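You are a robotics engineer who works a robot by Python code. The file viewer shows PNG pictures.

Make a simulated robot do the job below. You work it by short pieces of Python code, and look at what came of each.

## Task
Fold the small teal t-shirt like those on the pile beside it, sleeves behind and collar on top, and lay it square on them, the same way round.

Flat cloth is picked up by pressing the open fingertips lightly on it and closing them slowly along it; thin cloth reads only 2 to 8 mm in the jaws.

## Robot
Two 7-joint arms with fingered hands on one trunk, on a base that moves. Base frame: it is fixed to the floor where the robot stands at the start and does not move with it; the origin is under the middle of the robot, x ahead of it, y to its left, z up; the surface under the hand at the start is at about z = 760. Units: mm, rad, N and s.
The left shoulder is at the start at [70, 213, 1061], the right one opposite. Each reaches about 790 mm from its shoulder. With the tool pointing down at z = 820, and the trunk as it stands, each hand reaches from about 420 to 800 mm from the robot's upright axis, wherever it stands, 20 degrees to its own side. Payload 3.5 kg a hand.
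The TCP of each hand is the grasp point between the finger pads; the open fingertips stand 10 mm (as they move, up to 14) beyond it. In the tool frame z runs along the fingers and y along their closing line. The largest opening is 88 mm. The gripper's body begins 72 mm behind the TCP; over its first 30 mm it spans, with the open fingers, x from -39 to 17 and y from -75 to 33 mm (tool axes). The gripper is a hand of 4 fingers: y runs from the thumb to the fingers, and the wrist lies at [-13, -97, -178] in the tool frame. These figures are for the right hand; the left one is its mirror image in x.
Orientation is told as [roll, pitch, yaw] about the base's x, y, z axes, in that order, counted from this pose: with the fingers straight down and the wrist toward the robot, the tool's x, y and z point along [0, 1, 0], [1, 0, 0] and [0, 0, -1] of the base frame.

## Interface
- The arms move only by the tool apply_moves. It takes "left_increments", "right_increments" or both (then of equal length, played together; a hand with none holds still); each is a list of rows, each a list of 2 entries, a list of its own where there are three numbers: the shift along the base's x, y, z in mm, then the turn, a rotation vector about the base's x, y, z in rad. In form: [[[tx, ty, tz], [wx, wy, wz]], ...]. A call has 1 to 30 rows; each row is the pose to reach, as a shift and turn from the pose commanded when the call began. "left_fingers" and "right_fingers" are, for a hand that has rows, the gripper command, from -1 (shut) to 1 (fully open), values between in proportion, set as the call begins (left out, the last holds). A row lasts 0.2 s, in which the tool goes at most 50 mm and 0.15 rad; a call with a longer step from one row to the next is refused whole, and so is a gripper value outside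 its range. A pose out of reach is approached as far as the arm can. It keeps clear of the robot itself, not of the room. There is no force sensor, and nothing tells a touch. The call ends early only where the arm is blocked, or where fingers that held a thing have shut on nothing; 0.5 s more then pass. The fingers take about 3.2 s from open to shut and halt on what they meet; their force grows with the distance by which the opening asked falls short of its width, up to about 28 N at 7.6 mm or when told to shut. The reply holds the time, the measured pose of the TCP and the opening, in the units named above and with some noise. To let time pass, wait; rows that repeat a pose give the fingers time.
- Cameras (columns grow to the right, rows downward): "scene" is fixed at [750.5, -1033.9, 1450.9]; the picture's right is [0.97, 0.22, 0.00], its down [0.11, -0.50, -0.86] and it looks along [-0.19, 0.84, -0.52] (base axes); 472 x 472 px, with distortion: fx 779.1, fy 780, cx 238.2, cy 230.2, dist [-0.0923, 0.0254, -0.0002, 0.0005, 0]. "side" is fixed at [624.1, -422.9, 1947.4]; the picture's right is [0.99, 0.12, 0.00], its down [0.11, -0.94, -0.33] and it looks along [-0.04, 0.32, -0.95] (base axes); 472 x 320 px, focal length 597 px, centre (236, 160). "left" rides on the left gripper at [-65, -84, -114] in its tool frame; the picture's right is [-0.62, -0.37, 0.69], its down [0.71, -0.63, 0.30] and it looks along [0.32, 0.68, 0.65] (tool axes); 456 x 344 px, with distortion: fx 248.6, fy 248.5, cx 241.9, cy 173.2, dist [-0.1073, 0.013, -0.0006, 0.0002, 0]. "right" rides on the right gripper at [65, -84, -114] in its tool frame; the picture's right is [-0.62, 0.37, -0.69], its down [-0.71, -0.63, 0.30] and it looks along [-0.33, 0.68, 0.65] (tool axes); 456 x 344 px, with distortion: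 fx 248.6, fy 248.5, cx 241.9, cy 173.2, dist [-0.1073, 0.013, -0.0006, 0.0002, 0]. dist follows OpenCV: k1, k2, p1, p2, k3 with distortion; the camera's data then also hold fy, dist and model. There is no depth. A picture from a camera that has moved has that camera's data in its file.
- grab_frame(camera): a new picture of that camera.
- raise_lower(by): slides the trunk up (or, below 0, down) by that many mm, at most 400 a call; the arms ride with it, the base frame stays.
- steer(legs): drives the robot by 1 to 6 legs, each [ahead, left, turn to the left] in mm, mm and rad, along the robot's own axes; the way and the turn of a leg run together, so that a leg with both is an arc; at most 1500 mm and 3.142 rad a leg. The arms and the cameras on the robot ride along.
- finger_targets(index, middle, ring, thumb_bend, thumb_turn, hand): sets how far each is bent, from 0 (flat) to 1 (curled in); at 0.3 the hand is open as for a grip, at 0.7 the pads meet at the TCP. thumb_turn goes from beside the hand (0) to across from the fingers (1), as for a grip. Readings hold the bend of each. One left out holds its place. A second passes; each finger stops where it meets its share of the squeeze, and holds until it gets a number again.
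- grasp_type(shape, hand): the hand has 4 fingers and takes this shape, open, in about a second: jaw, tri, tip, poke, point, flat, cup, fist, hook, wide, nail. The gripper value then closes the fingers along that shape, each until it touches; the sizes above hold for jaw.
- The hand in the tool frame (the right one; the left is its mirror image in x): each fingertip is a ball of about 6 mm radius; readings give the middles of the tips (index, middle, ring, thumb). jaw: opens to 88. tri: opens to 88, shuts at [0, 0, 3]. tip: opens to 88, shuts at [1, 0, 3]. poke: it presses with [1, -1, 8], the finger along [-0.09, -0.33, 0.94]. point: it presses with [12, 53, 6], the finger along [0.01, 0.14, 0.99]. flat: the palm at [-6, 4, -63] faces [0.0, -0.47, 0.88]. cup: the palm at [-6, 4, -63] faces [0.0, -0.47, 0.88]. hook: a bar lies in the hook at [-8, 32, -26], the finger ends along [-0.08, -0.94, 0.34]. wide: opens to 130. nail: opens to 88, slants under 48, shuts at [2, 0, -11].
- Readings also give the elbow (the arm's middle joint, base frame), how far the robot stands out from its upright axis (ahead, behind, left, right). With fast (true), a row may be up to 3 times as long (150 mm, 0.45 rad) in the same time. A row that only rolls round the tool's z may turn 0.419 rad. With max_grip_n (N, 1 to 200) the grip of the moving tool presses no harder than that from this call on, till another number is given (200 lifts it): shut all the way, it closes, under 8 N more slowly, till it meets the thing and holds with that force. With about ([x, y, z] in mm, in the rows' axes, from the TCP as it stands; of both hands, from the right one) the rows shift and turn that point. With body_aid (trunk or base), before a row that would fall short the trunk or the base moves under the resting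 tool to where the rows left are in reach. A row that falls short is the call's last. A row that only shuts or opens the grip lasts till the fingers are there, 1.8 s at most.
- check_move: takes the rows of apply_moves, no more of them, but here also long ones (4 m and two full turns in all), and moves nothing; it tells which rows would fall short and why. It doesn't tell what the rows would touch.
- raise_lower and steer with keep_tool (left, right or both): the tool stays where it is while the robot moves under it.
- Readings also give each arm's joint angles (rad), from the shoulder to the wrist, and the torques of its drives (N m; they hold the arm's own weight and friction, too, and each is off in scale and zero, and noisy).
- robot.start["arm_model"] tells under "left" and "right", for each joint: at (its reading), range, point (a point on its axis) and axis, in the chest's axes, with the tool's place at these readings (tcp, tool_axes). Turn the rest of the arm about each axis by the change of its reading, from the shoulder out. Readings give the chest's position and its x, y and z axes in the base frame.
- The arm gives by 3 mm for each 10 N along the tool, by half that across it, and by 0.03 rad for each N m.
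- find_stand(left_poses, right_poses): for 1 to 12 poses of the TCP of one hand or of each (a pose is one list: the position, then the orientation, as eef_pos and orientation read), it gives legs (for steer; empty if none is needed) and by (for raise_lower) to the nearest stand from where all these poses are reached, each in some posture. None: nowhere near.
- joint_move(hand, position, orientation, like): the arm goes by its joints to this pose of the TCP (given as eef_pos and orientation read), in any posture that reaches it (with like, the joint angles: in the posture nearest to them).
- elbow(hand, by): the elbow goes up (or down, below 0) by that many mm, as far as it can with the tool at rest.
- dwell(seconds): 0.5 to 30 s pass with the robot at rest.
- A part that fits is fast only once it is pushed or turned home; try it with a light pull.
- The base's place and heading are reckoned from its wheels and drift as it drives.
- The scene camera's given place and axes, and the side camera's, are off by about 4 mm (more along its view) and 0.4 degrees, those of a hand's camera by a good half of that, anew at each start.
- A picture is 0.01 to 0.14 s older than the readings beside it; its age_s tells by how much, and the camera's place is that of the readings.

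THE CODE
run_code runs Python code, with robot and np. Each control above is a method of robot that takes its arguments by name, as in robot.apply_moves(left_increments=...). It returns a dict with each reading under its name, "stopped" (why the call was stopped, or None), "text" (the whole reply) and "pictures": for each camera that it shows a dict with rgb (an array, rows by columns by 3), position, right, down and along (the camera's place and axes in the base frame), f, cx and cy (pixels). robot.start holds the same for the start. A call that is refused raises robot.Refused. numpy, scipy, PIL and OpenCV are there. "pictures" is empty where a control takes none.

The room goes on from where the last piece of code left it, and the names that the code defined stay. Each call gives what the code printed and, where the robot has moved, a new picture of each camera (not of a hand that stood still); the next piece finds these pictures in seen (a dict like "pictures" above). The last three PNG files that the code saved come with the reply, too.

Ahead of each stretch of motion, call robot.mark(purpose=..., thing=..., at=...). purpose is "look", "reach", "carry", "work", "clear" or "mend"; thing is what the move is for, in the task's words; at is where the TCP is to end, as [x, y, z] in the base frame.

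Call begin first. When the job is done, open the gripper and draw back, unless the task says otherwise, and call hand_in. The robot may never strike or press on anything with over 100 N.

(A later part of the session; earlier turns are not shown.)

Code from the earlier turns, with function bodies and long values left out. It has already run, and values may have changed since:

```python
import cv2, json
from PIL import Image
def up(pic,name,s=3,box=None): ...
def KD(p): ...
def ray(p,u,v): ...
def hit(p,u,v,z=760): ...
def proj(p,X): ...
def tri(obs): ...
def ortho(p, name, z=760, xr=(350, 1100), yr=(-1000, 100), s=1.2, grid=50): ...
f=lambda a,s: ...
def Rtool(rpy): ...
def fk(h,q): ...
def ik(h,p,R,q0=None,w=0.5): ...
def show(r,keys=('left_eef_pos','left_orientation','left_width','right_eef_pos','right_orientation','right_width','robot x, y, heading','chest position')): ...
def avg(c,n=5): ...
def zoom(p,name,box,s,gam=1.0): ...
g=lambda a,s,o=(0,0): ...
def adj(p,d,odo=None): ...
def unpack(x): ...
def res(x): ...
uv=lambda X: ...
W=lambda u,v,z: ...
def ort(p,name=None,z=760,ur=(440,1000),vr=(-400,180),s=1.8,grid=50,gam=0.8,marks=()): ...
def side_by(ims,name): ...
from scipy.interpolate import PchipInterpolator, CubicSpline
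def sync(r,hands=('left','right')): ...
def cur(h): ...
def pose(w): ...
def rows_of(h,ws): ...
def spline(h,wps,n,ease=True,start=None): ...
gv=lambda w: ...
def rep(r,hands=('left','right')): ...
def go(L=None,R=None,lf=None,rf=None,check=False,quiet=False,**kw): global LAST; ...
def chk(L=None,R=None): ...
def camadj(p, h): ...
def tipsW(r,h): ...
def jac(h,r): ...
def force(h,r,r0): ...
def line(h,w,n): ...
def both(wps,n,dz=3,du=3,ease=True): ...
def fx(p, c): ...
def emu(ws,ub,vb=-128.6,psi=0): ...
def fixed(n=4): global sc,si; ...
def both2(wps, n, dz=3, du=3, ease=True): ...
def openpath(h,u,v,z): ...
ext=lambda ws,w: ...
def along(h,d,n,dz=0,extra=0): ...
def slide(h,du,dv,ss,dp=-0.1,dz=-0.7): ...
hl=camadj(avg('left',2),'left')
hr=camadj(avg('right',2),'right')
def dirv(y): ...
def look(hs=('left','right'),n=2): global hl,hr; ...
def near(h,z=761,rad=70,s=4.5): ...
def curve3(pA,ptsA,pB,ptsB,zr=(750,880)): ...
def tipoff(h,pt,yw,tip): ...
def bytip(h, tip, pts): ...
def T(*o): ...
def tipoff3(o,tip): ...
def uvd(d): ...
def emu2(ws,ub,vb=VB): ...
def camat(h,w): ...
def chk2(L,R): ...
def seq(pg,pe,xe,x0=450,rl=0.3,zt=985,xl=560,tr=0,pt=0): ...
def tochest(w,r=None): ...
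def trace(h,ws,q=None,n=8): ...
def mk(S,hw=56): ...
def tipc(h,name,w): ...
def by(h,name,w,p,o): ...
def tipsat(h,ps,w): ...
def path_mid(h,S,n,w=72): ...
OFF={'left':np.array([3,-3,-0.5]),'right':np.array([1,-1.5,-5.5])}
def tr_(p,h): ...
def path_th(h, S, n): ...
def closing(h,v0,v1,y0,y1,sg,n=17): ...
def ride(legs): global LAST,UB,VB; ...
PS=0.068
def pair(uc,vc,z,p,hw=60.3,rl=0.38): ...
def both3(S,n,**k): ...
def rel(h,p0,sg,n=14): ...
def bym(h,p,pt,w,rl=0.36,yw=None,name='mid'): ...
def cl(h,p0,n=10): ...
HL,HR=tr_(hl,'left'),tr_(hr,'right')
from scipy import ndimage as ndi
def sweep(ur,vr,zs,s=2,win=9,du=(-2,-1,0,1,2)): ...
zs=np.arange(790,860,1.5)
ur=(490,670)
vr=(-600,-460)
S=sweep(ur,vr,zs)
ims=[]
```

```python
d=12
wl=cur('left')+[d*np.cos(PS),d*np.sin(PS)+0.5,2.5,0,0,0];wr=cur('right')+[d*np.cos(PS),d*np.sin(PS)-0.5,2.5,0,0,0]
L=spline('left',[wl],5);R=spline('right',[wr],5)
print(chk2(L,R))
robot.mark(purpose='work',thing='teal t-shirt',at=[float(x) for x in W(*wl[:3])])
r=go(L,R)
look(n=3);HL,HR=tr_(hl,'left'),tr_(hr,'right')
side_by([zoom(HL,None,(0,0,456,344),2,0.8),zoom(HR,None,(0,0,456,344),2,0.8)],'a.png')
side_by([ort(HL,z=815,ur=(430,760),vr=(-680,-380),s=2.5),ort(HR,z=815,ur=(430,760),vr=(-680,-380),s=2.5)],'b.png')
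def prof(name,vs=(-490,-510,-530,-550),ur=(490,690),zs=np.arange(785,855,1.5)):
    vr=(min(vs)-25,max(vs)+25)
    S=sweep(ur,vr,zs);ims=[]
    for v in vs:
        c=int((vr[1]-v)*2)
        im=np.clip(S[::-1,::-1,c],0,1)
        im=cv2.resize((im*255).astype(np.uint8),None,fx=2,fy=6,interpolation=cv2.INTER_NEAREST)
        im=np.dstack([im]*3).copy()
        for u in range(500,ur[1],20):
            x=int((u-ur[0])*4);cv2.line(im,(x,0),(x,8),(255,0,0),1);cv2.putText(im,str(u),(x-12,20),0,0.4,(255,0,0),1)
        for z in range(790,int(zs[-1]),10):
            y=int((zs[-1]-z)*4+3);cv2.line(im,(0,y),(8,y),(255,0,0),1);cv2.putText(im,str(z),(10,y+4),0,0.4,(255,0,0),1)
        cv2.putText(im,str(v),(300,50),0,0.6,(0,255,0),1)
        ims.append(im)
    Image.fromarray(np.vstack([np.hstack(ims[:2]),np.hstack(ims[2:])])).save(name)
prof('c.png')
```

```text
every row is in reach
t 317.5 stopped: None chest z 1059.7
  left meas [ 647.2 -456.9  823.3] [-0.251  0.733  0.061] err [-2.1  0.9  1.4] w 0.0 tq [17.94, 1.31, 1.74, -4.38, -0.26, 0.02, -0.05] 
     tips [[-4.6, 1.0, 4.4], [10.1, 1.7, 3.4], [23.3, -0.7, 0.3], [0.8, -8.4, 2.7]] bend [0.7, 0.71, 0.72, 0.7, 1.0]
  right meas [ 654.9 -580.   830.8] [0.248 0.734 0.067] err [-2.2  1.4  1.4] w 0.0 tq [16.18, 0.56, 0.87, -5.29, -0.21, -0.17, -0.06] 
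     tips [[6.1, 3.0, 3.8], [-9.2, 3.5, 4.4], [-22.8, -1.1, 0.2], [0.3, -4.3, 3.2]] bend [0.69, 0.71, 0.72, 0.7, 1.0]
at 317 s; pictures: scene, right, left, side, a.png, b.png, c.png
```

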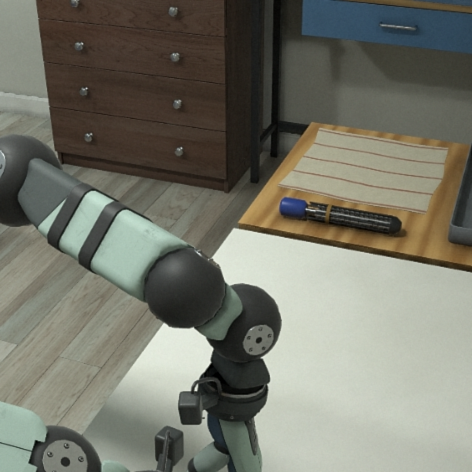

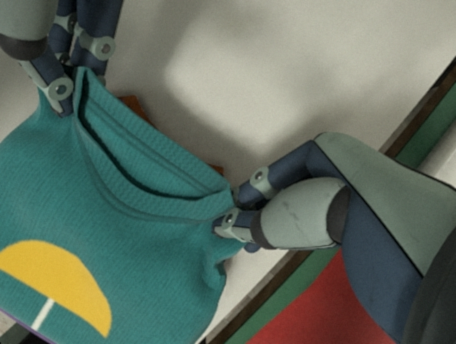

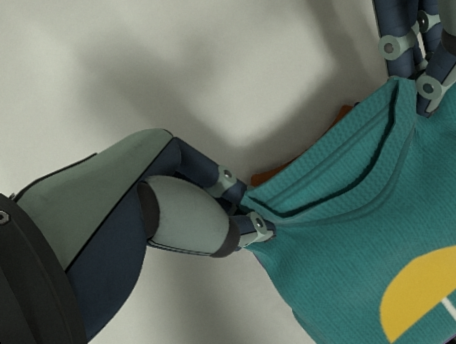

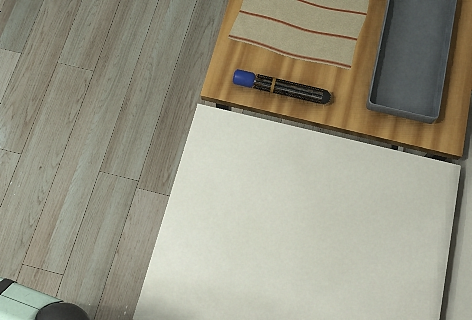

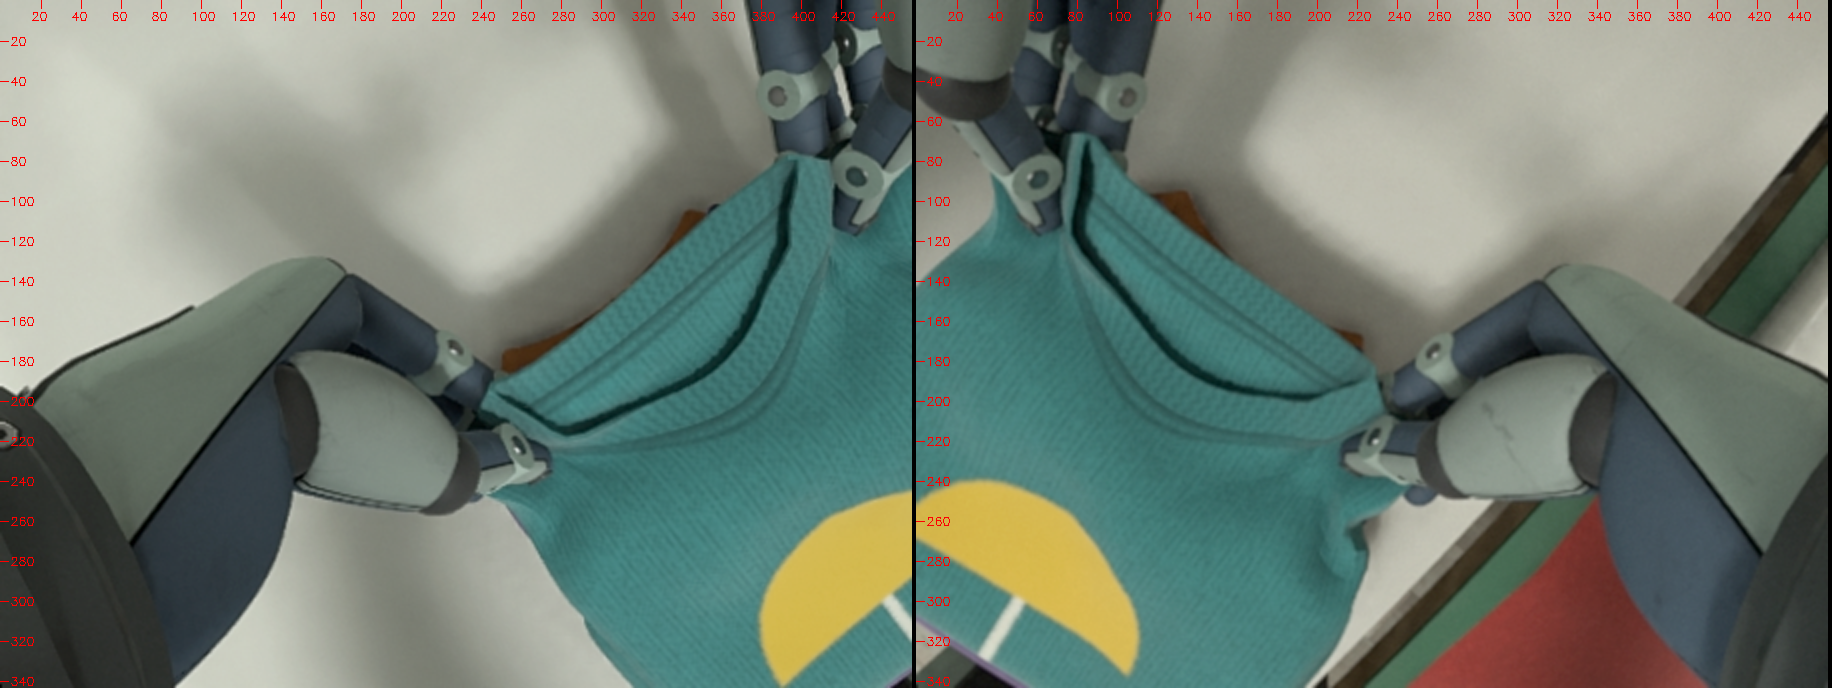

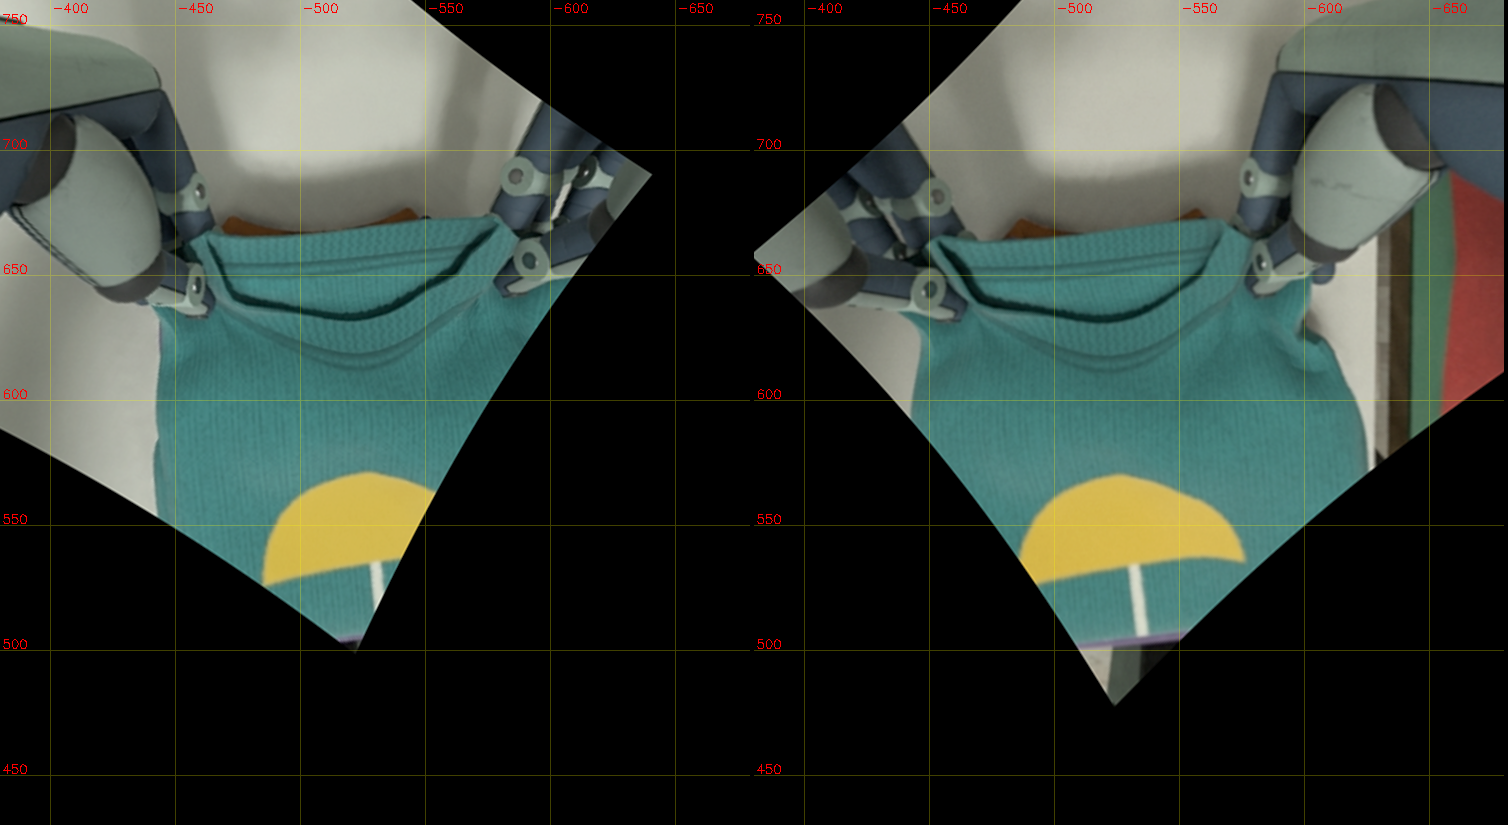

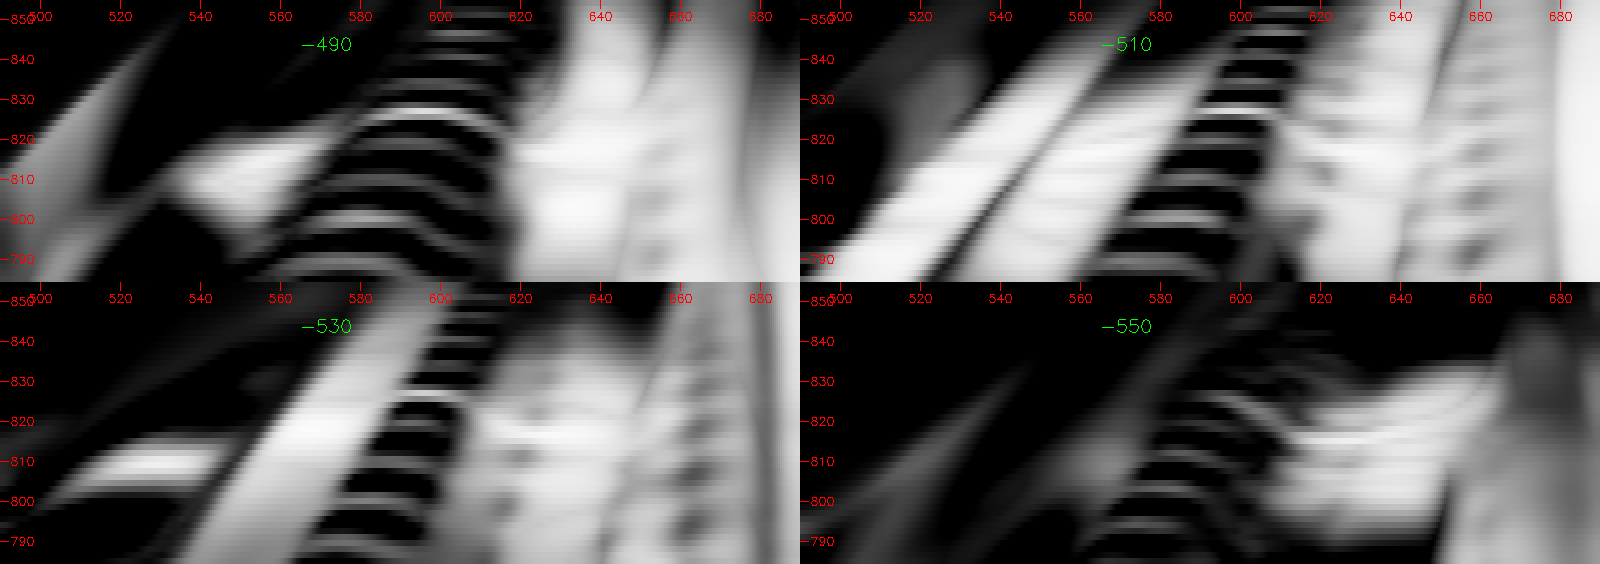

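```python
def relpath(h):
    sg=1 if h=='right' else -1
    c=cur(h);p0=np.array(c[:3])+tipoff3(c[3:],tipc(h,'mid',0))
    o=[]
    for i in range(1,12):
        w=min(46,27*0.2*i)
        a=np.interp(i,[0,3,7,11],[0,2,20,54]);dz=np.interp(i,[0,3,8,11],[0,-1,0,7])
        p=np.interp(i,[0,4,11],[0.74,0.72,0.58]);rl=np.interp(i,[0,4,11],[0.25,0.27,0.36])
        o.append(by(h,'mid',w,p0+[a*np.cos(PS),a*np.sin(PS),dz],[sg*rl,p,PS]))
    return np.array(o)
L1,R1=relpath('left'),relpath('right')
P_=[pair(*s) for s in[(700,-516,872,0.52,66),(660,-520,918,0.48,69),(605,-524,935,0.45,72)]]
def cont(A,wps,n):
    P=np.array([A[-2],A[-1]]+[np.array(w,float) for w in wps])
    d=np.linalg.norm(np.diff(P[:,:3],axis=0),axis=1);t=np.r_[0,np.cumsum(d)]
    s=np.arange(1,n+1)/n;s=0.55*s+0.45*(0.5-0.5*np.cos(np.pi*s))
    return np.vstack([A,PchipInterpolator(t,P)(t[1]+s*(t[-1]-t[1]))])
L=cont(L1,[p[0] for p in P_],9);R=cont(R1,[p[1] for p in P_],9)
print(chk2(L,R))
for i,(a,b) in enumerate(zip(L,R)):
    w=min(46,5.4*(i+1))
    print(i,a[:5].round(2),b[:5].round(2),'cam',np.linalg.norm(camat('left',a)+OFF['left']-camat('right',b)-OFF['right']).round(0),(tipsat('left',a,w)+OFF['left'])[[0,1,2,3]][:,[0,2]].round(0).tolist(),(tipsat('right',b,w)+OFF['right'])[[1,3]][:,[0,2]].round(0).tolist())
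```

```text
every row is in reach
0 [ 647.88 -457.9   823.39   -0.26    0.74] [ 655.8  -581.53  830.89    0.26    0.74] cam 54.0 [[657.0, 816.0], [654.0, 813.0], [652.0, 812.0], [643.0, 828.0]] [[660.0, 816.0], [649.0, 830.0]]
1 [ 646.52 -457.96  824.87   -0.26    0.73] [ 654.44 -581.65  832.37    0.26    0.73] cam 55.0 [[658.0, 816.0], [654.0, 813.0], [653.0, 812.0], [640.0, 831.0]] [[661.0, 815.0], [645.0, 833.0]]
2 [ 645.13 -458.03  826.33   -0.26    0.72] [ 653.06 -581.77  833.83    0.26    0.72] cam 57.0 [[658.0, 816.0], [655.0, 812.0], [653.0, 812.0], [636.0, 834.0]] [[662.0, 815.0], [642.0, 836.0]]
3 [ 647.55 -457.84  828.31   -0.27    0.72] [ 655.48 -581.63  835.81    0.27    0.72] cam 58.0 [[663.0, 816.0], [659.0, 813.0], [658.0, 812.0], [636.0, 838.0]] [[666.0, 815.0], [642.0, 840.0]]
4 [ 649.74 -457.62  830.13   -0.28    0.7 ] [ 657.68 -581.55  837.63    0.28    0.7 ] cam 61.0 [[668.0, 816.0], [664.0, 813.0], [662.0, 812.0], [636.0, 841.0]] [[671.0, 815.0], [642.0, 843.0]]
5 [ 651.86 -457.41  831.87   -0.3     0.68] [ 659.81 -581.47  839.37    0.3     0.68] cam 65.0 [[672.0, 816.0], [668.0, 813.0], [666.0, 812.0], [636.0, 844.0]] [[675.0, 816.0], [642.0, 846.0]]
6 [ 653.91 -457.2   833.52   -0.31    0.66] [ 661.87 -581.4   841.02    0.31    0.66] cam 68.0 [[677.0, 817.0], [673.0, 813.0], [671.0, 812.0], [636.0, 847.0]] [[680.0, 816.0], [642.0, 850.0]]
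7 [ 659.89 -456.72  835.08   -0.32    0.64] [ 667.86 -581.07  842.58    0.32    0.64] cam 72.0 [[685.0, 817.0], [681.0, 813.0], [679.0, 812.0], [640.0, 850.0]] [[688.0, 816.0], [645.0, 852.0]]
8 [ 666.87 -456.17  837.92   -0.33    0.62] [ 674.85 -580.67  845.42    0.33    0.62] cam 75.0 [[694.0, 820.0], [690.0, 816.0], [688.0, 814.0], [645.0, 853.0]] [[697.0, 818.0], [651.0, 855.0]]
9 [ 674.97 -455.54  839.92   -0.35    0.6 ] [ 682.96 -580.19  847.42    0.35    0.6 ] cam 79.0 [[702.0, 822.0], [698.0, 818.0], [696.0, 816.0], [653.0, 854.0]] [[705.0, 820.0], [659.0, 857.0]]
10 [ 683.07 -454.91  841.91   -0.36    0.58] [ 691.07 -579.71  849.41    0.36    0.58] cam 82.0 [[711.0, 825.0], [707.0, 820.0], [704.0, 818.0], [661.0, 856.0]] [[714.0, 823.0], [666.0, 858.0]]
11 [ 689.66 -453.37  849.64   -0.37    0.56] [ 699.19 -580.3   856.69    0.37    0.56] cam 87.0 [[718.0, 833.0], [714.0, 828.0], [712.0, 826.0], [667.0, 863.0]] [[722.0, 831.0], [674.0, 865.0]]
12 [ 695.43 -451.22  865.71   -0.38    0.53] [ 706.8  -582.06  871.56    0.38    0.53] cam 93.0 [[724.0, 850.0], [720.0, 845.0], [718.0, 843.0], [672.0, 878.0]] [[730.0, 846.0], [682.0, 879.0]]
13 [ 693.27 -451.03  881.86   -0.38    0.51] [ 704.55 -584.02  887.09    0.38    0.51] cam 96.0 [[722.0, 867.0], [718.0, 862.0], [716.0, 860.0], [670.0, 894.0]] [[729.0, 862.0], [679.0, 894.0]]
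14 [ 680.08 -451.37  899.13   -0.38    0.5 ] [ 691.4  -586.33  904.26    0.38    0.5 ] cam 98.0 [[709.0, 884.0], [705.0, 879.0], [703.0, 877.0], [656.0, 911.0]] [[716.0, 880.0], [666.0, 911.0]]
15 [ 661.79 -451.82  913.65   -0.38    0.48] [ 673.38 -588.81  918.79    0.38    0.48] cam 100.0 [[691.0, 899.0], [687.0, 894.0], [685.0, 892.0], [638.0, 925.0]] [[698.0, 894.0], [648.0, 925.0]]
16 [ 645.03 -452.18  922.55   -0.38    0.47] [ 656.85 -591.21  927.62    0.38    0.47] cam 102.0 [[674.0, 908.0], [671.0, 903.0], [669.0, 901.0], [621.0, 934.0]] [[682.0, 903.0], [631.0, 934.0]]
17 [ 628.13 -452.5   928.99   -0.38    0.46] [ 640.13 -593.4   934.02    0.38    0.46] cam 104.0 [[658.0, 915.0], [654.0, 910.0], [652.0, 908.0], [604.0, 940.0]] [[665.0, 910.0], [614.0, 940.0]]
18 [ 612.76 -452.77  932.73   -0.38    0.46] [ 624.92 -595.24  937.74    0.38    0.46] cam 105.0 [[642.0, 919.0], [639.0, 914.0], [637.0, 912.0], [589.0, 943.0]] [[650.0, 914.0], [599.0, 944.0]]
19 [ 600.61 -452.97  934.2    -0.38    0.45] [ 612.89 -596.63  939.2     0.38    0.45] cam 106.0 [[630.0, 920.0], [627.0, 915.0], [625.0, 913.0], [576.0, 945.0]] [[638.0, 915.0], [587.0, 945.0]]
at 317 s; pictures: scene, side
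```

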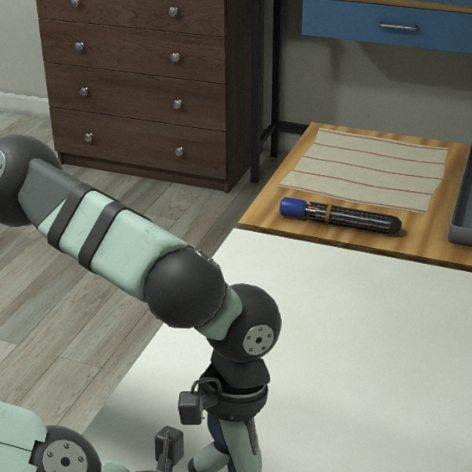

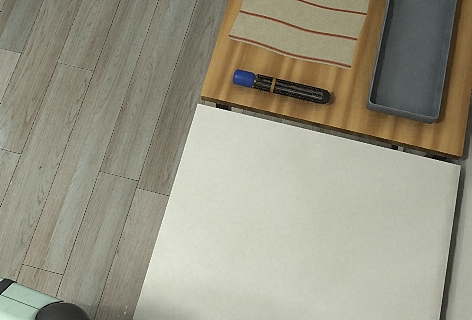

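```python
L[:11,2]+=np.r_[0.5,1,1.5,[1.5]*8];R[:11,2]+=np.r_[0.3,0.6,1,[1]*8]
robot.mark(purpose='clear',thing='teal t-shirt',at=[float(x) for x in W(*L[-1][:3])])
r=go(L,R,gv(46),gv(46))
look(n=3);HL,HR=tr_(hl,'left'),tr_(hr,'right')
side_by([zoom(HL,None,(0,0,456,344),2,0.8),zoom(HR,None,(0,0,456,344),2,0.8)],'a.png')
side_by([ort(HL,z=810,ur=(430,760),vr=(-680,-380),s=2.5),ort(HR,z=810,ur=(430,760),vr=(-680,-380),s=2.5)],'b.png')
print(uv(HL['position']),uv(HR['position']))
```

```text
t 322.6 stopped: None chest z 1060.4
  left meas [ 598.4 -452.4  935.9] [-0.377  0.442  0.062] err [-2.2  0.6  1.7] w 45.9 tq [15.13, -0.76, 4.85, -2.6, -0.77, 0.1, 0.01] 
     tips [[-4.7, 29.8, 2.3], [9.1, 29.4, 2.8], [22.3, 28.7, 0.1], [0.1, -30.4, 3.0]] bend [0.49, 0.49, 0.49, 0.49, 1.0]
  right meas [ 610.4 -594.9  940.7] [0.381 0.447 0.064] err [-2.5  1.7  1.5] w 45.9 tq [12.68, 0.59, 2.02, -5.13, -0.35, 0.16, -0.03] 
     tips [[4.8, 28.6, 2.9], [-9.4, 29.4, 3.7], [-22.1, 28.9, 1.3], [-0.2, -29.8, 2.3]] bend [0.49, 0.49, 0.49, 0.49, 1.0]
[ 582.139 -474.073 1087.9  ] [ 590.693 -579.414 1087.7  ]
at 323 s; pictures: scene, right, left, side, a.png, b.png
```

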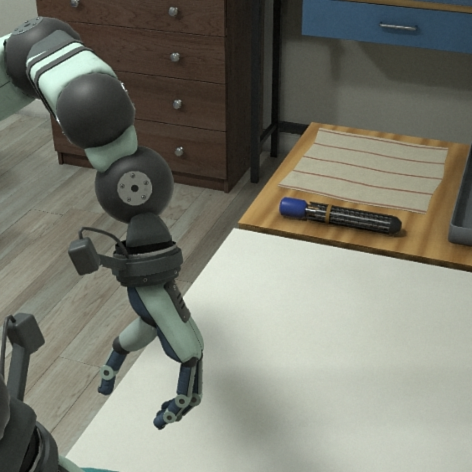

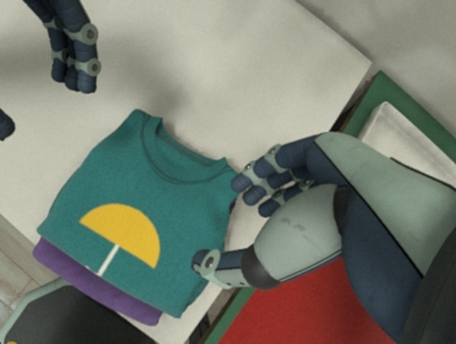

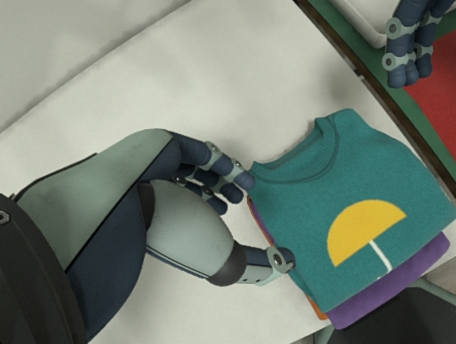

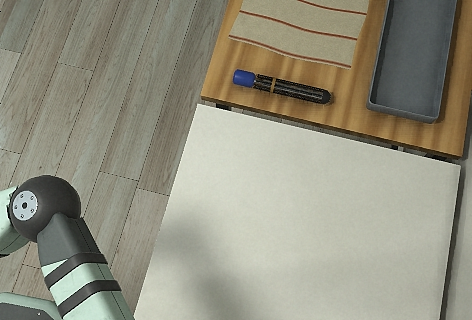

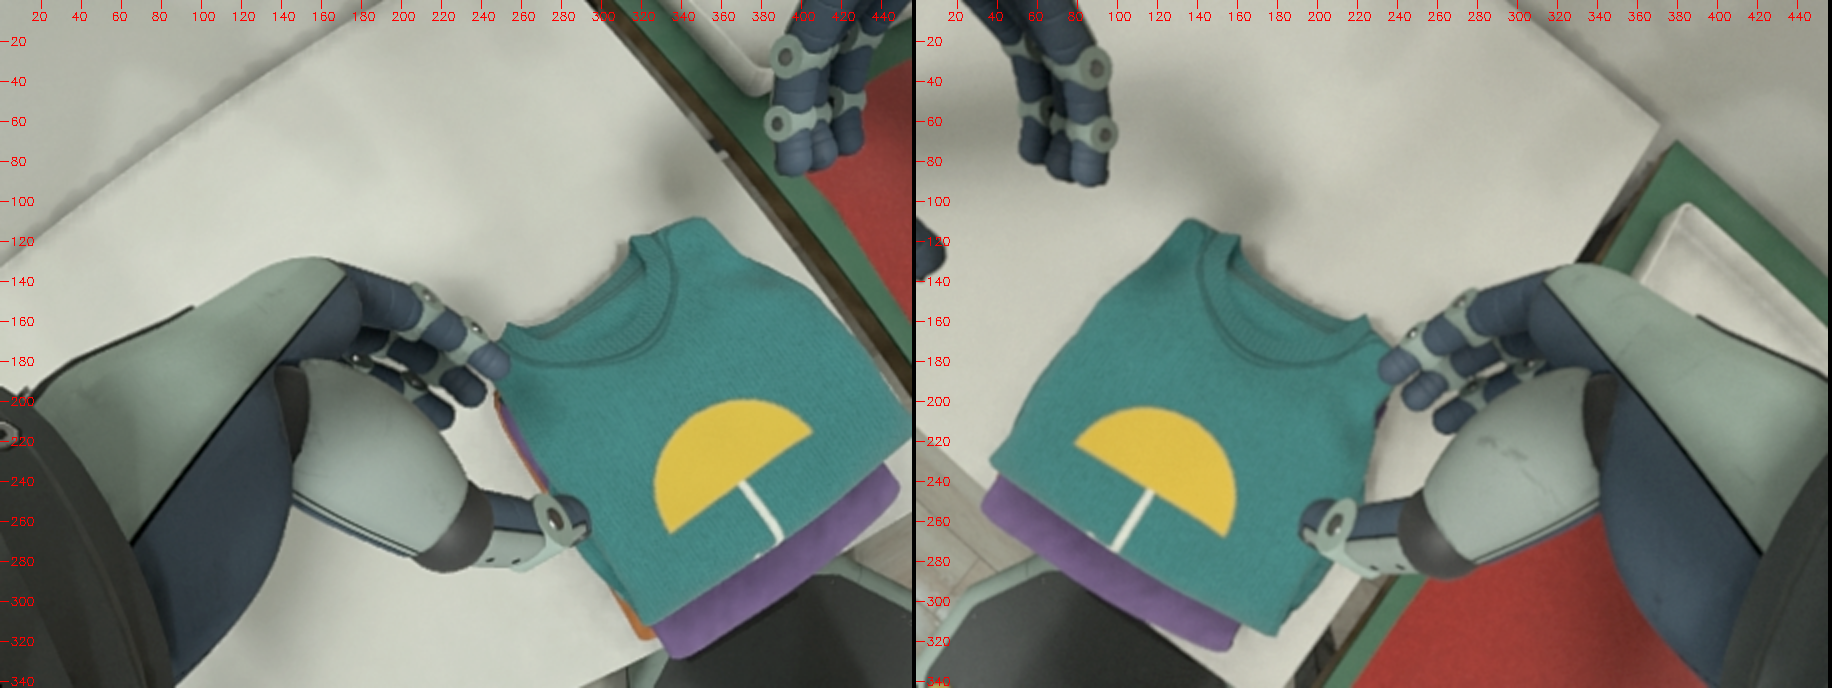

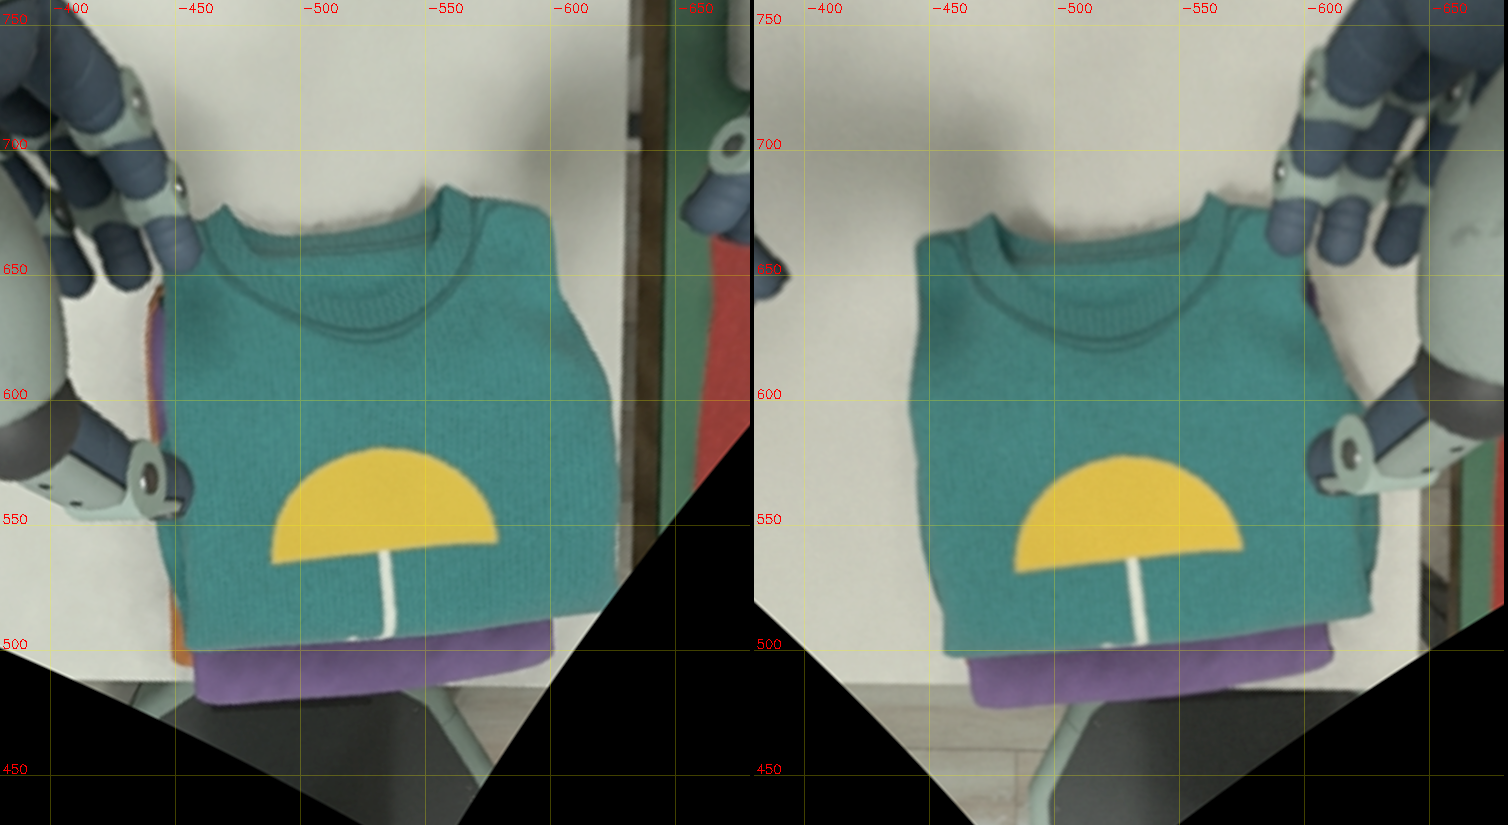

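```python
side_by([zoom(HL,None,(230,95,456,344),4,0.7),zoom(HR,None,(20,95,250,344),4,0.7)],'a.png')
```

```text
at 323 s; pictures: a.png
```

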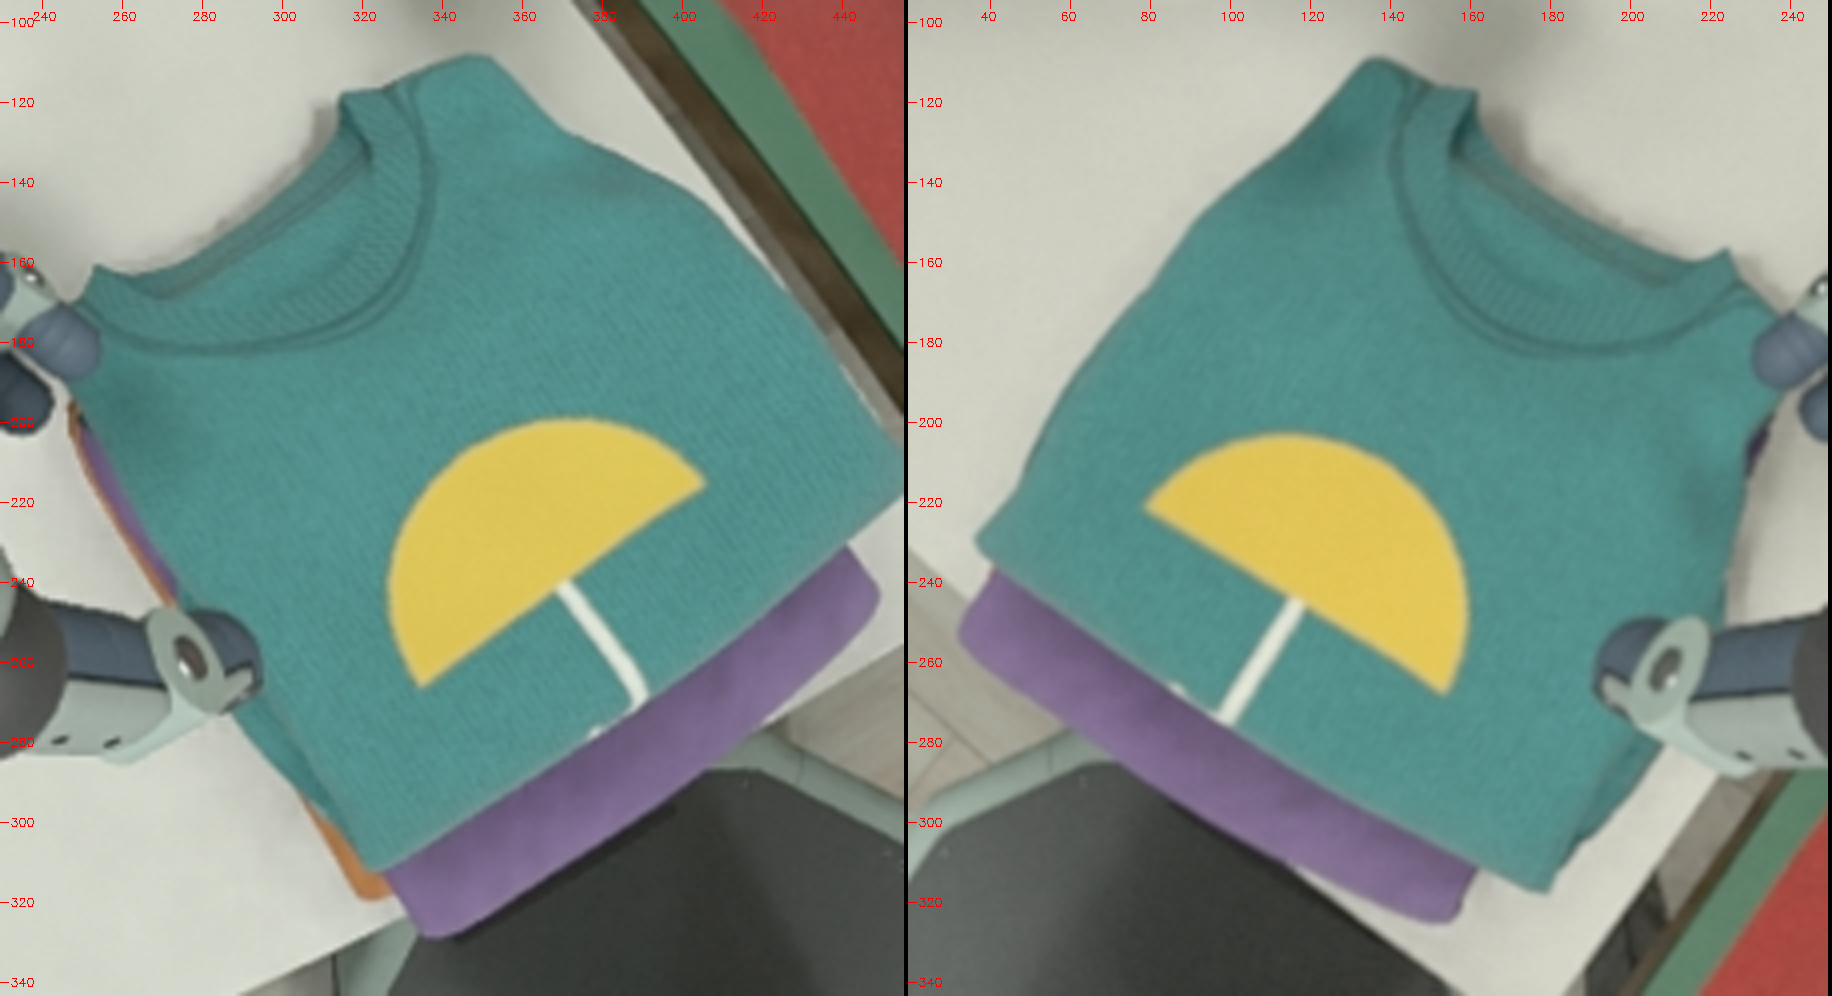

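```python
print('teal neck L');T((HL,253.5,161),(HR,161,117))
print('teal neck R');T((HL,315,118),(HR,224,157))
print('umb L');T((HL,334,266),(HR,78.5,221))
print('umb R');T((HL,405.5,215),(HR,154,268))
print('handle top');T((HL,370.5,240.5),(HR,116.5,244))
print('handle fold');T((HL,390,269.5),(HR,97.5,275))
print('hook');T((HL,378.5,277),(HR,86.5,266))
print('teal fold L');T((HL,323,312),(HR,36.5,230))
print('teal fold R');T((HL,459,213),(HR,179,317))
print('purple fold L');T((HL,336,328),(HR,32.5,253))
print('purple fold R');T((HL,449,243),(HR,155.5,324))
print('rib seam');T((HL,310,178),(HR,170,180))
print('orange corner',uv(hit(HL,320,319,765)).round(1))
print('teal shoulder L',uv(hit(HR,136,109,808)).round(1),'R',uv(hit(HL,350,109,808)).round(1))
print('table edge',uv(hit(HL,290,343,756)).round(1),uv(hit(HR,150,340,756)).round(1))
prof('c.png',vs=(-470,-505,-545,-585),zs=np.arange(780,845,1.5))
```

```text
teal neck L
[ 679.8 -469.8  799.2] [[0.9, 1.2], [0.8, -1.3]]
teal neck R
[ 687.4 -560.6  801. ] [[0.9, 1.2], [0.8, -1.2]]
umb L
[ 535.5 -487.9  821.1] [[1.1, 1.4], [1.1, -1.4]]
umb R
[ 543.7 -575.6  819.1] [[1.0, 1.1], [0.8, -1.3]]
handle top
[ 540.1 -531.7  820.5] [[0.7, 0.9], [0.7, -0.9]]
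handle fold
[ 504.7 -534.9  812.4] [[1.3, 1.5], [1.1, -1.6]]
hook
[ 504.7 -521.   813.4] [[0.9, 1.1], [0.8, -1.1]]
teal fold L
[ 498.6 -455.4  806.8] [[0.7, 1.1], [0.9, -1.0]]
teal fold R
[ 517.6 -625.8  812.4] [[0.6, 0.6], [0.4, -0.7]]
purple fold L
[ 469.2 -457.8  781.2] [[1.0, 1.5], [1.1, -1.3]]
purple fold R
[ 488.4 -614.3  779.8] [[0.7, 0.7], [0.5, -0.8]]
rib seam
[ 631.6 -521.9  764.6] [[1.6, 1.9], [1.3, -2.1]]
orange corner [ 482.2 -445.4  765. ]
teal shoulder L [ 664.4 -445.   808. ] R [ 674.5 -598.6  808. ]
table edge [ 469.9 -398.2  756. ] [ 460.7 -623.1  756. ]
at 323 s; pictures: c.png
```

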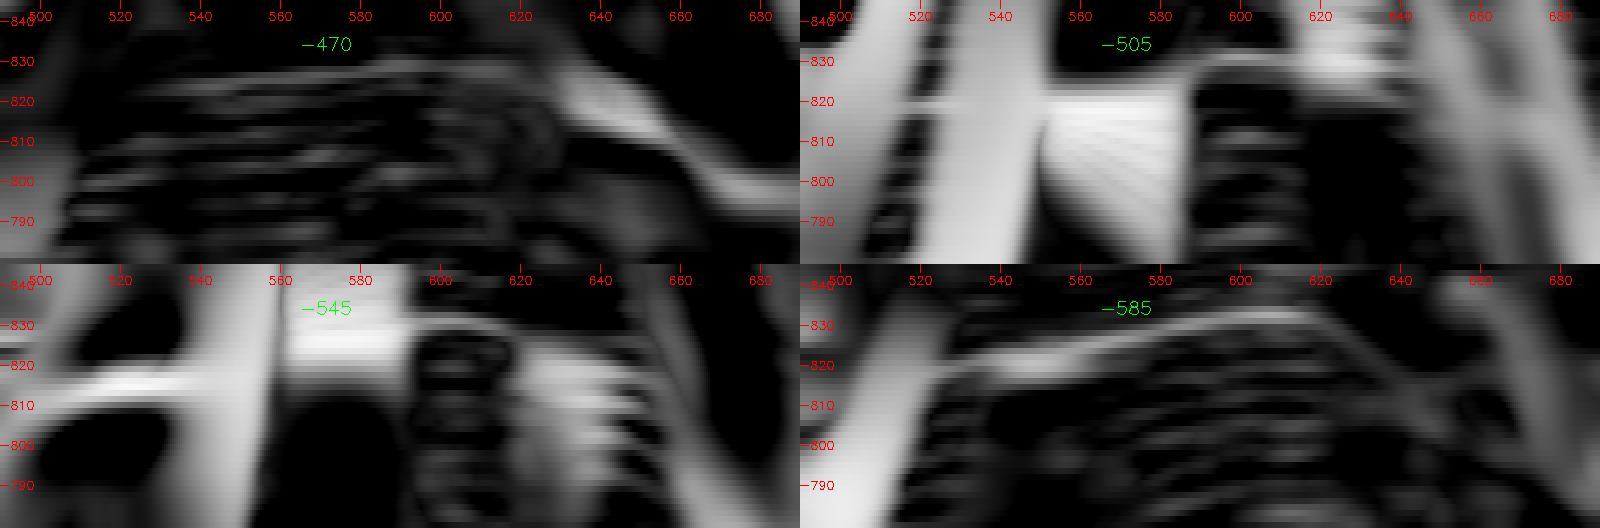

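```python
def bt(h,p,pt,w,rl,yw,name='th'):
    sg=1 if h=='right' else -1
    return by(h,name,w,np.array(p,float)-OFF[h]+[2.3,-1.0,-1.4],[sg*rl,pt,PS+0.03+sg*yw])
for ub in(82.5,20,-30,-70):
    print('=== ub',ub)
    out={}
    for h,p in(('left',(492,-478,798)),('right',(506,-600,798))):
        sg=1 if h=='right' else -1
        c=cur(h)
        g_=np.array(bt(h,p,-0.85,40,0.12,0.2))
        a=g_+[-22,0,12,0,0,0];b=g_+[-20,0,70,0,0.35,0]
        ws=emu2([b,a,g_,g_+[-20,5,12,0,0,0]],ub)
        trace(h,ws)
        out[h]=list(spline(h,ws[:3],20))+[ws[3]]
    print(chk2(out['left'],out['right'])[:700])
    print('cam',np.linalg.norm(camat('left',out['left'][-1])-camat('right',out['right'][-1])))
```

```text
=== ub 82.5
[ 404.61 -353.38  888.17   -0.12   -0.5    -0.1 ] [ 1.15 -0.37  1.57  1.51  0.    1.37 -1.52] 79.3 elbow [ 309.   79. -107.]
[ 402.61 -353.38  830.17   -0.12   -0.85   -0.1 ] [ 1.16 -0.37  1.25  1.42 -0.51  1.22 -1.8 ] 95.3 elbow [ 307.   80. -113.]
[ 424.61 -353.38  818.17   -0.12   -0.85   -0.1 ] [ 0.83 -0.37  1.35  1.27 -0.88  0.86 -2.37] 92.2 elbow [ 259.   80. -182.]
[ 404.61 -348.38  830.17   -0.12   -0.85   -0.1 ] [ 0.66 -0.37  1.42  1.32 -1.    0.71 -2.65] 91.2 elbow [ 227.   79. -211.]
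[ 420.04 -471.07  893.17    0.12   -0.5     0.3 ] [ 2.94  0.93 -1.14  1.78 -1.08 -0.3  -1.12] 0.0 elbow [ 110. -465.  151.]
[ 418.04 -471.07  835.17    0.12   -0.85    0.3 ] [ 2.94  1.39 -1.14  1.56 -1.34 -0.31 -1.31] 0.0 elbow [  85. -508.   25.]
[ 440.04 -471.07  823.17    0.12   -0.85    0.3 ] [ 2.94  1.45 -1.03  1.5  -1.22 -0.35 -1.32] 0.0 elbow [  84. -509.    7.]
[ 420.04 -466.07  835.17    0.12   -0.85    0.3 ] [ 2.91  1.38 -1.11  1.58 -1.33 -0.3  -1.33] 0.0 elbow [  87. -507.   27.]
left hand would fall short: row 8, 9, 10, 11, 12, 13, 14, 15, 16, 17, 18, 19, 20, 21 (row 8: the arm would meet the robot's body; short by 33.0 mm and 0.052 rad; no clear posture reaches the last pose from here; it does with the b
cam 77.28999116793528
=== ub 20
[ 467.11 -353.38  888.17   -0.12   -0.5    -0.1 ] [ 1.19 -0.37  1.62  1.35  0.06  1.23 -1.5 ] 76.6 elbow [314.  79. -96.]
[ 465.11 -353.38  830.17   -0.12   -0.85   -0.1 ] [ 1.12 -0.37  1.3   1.26 -0.54  1.07 -1.86] 87.5 elbow [ 303.   80. -121.]
[ 487.11 -353.38  818.17   -0.12   -0.85   -0.1 ] [ 1.08 -0.37  1.31  1.18 -0.55  0.99 -1.88] 88.2 elbow [ 298.   80. -130.]
[ 467.11 -348.38  830.17   -0.12   -0.85   -0.1 ] [ 1.13 -0.37  1.29  1.26 -0.54  1.09 -1.85] 84.1 elbow [ 304.   80. -120.]
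[ 482.54 -471.07  893.17    0.12   -0.5     0.3 ] [ 2.94  1.03 -0.85  1.65 -0.79 -0.33 -1.1 ] 0.0 elbow [ 113. -477.  126.]
[ 480.54 -471.07  835.17    0.12   -0.85    0.3 ] [ 2.94  1.48 -0.83  1.47 -1.03 -0.38 -1.33] 0.0 elbow [  87. -509.    1.]
[ 502.54 -471.07  823.17    0.12   -0.85    0.3 ] [ 2.94  1.59 -0.68  1.41 -0.85 -0.45 -1.4 ] 0.0 elbow [  85. -507.  -26.]
[ 482.54 -466.07  835.17    0.12   -0.85    0.3 ] [ 2.87  1.48 -0.78  1.48 -1.03 -0.36 -1.34] 0.0 elbow [  89. -508.    2.]
left hand would fall short: row 8, 9, 10, 11, 12, 13, 14, 15, 16, 17, 18, 19, 20, 21 (row 8: the arm would meet the robot's body; short by 41.0 mm and 0.087 rad; no clear posture reaches the last pose from here; it does with the b
cam 77.28999116793528
=== ub -30
[ 517.11 -353.38  888.17   -0.12   -0.5    -0.1 ] [ 1.23 -0.37  1.64  1.22  0.1   1.1  -1.47] 79.6 elbow [318.  79. -85.]
[ 515.11 -353.38  830.17   -0.12   -0.85   -0.1 ] [ 1.14 -0.37  1.34  1.14 -0.46  0.98 -1.79] 87.6 elbow [ 305.   80. -116.]
[ 537.11 -353.38  818.17   -0.12   -0.85   -0.1 ] [ 1.12 -0.37  1.35  1.07 -0.45  0.91 -1.79] 91.2 elbow [ 303.   80. -121.]
[ 517.11 -348.38  830.17   -0.12   -0.85   -0.1 ] [ 1.14 -0.37  1.33  1.14 -0.46  0.99 -1.79] 84.1 elbow [ 306.   80. -115.]
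[ 532.54 -471.07  893.17    0.12   -0.5     0.3 ] [ 2.82  1.13 -0.54  1.51 -0.58 -0.38 -1.1 ] 0.0 elbow [ 126. -486.   99.]
[ 530.54 -471.07  835.17    0.12   -0.85    0.3 ] [ 2.83  1.66 -0.34  1.39 -0.59 -0.51 -1.5 ] 0.0 elbow [  82. -506.  -42.]
[ 552.54 -471.07  823.17    0.12   -0.85    0.3 ] [ 2.94  1.91 -0.02  1.34 -0.04 -0.59 -1.87] 1.0 elbow [  76. -491. -102.]
[ 532.54 -466.07  835.17    0.12   -0.85    0.3 ] [ 2.68  1.88  0.18  1.45 -0.1  -0.56 -1.82] 0.0 elbow [  55. -496.  -88.]
left hand would fall short: row 7, 8, 9, 10, 11, 12, 13, 14, 15, 16, 17, 18, 19, 20, 21 (row 7: the arm would meet the robot's body; short by 10.0 mm and 0.017 rad; no clear posture reaches the last pose from here; it does with th
cam 77.28999116793528
=== ub -70
[ 557.11 -353.38  888.17   -0.12   -0.5    -0.1 ] [ 1.27 -0.37  1.64  1.11  0.12  0.99 -1.45] 85.5 elbow [321.  79. -76.]
[ 555.11 -353.38  830.17   -0.12   -0.85   -0.1 ] [ 1.16 -0.37  1.36  1.05 -0.39  0.89 -1.74] 92.0 elbow [ 308.   80. -111.]
[ 577.11 -353.38  818.17   -0.12   -0.85   -0.1 ] [ 1.14 -0.37  1.37  0.98 -0.38  0.83 -1.73] 97.9 elbow [ 306.   80. -114.]
[ 557.11 -348.38  830.17   -0.12   -0.85   -0.1 ] [ 1.16 -0.37  1.36  1.05 -0.39  0.9  -1.73] 88.5 elbow [ 308.   80. -111.]
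[ 572.54 -471.07  893.17    0.12   -0.5     0.3 ] [ 2.54  1.12 -0.26  1.35 -0.58 -0.4  -1.03] 0.0 elbow [ 159. -482.   85.]
[ 570.54 -471.07  835.17    0.12   -0.85    0.3 ] [ 1.61  1.24  0.39  1.07 -1.13 -0.24 -1.03] 0.1 elbow [ 175. -488.  -22.]
[ 592.54 -471.07  823.17    0.12   -0.85    0.3 ] [ 1.4   1.14  0.53  0.86 -1.17 -0.21 -0.91] 0.0 elbow [ 197. -475.  -47.]
[ 572.54 -466.07  835.17    0.12   -0.85    0.3 ] [ 1.63  1.24  0.38  1.09 -1.12 -0.23 -1.04] 0.0 elbow [ 176. -488.  -20.]
left hand would fall short: row 7, 8, 9, 10, 11, 12, 13, 14, 15, 16, 17, 18, 19, 20, 21 (row 7: joint 2 at its end (1 is at the shoulder); short by 23.0 mm and 0.035 rad; no clear posture reaches the last pose from here; it does w
cam 77.28999116793528
at 323 s; pictures: scene, side
```

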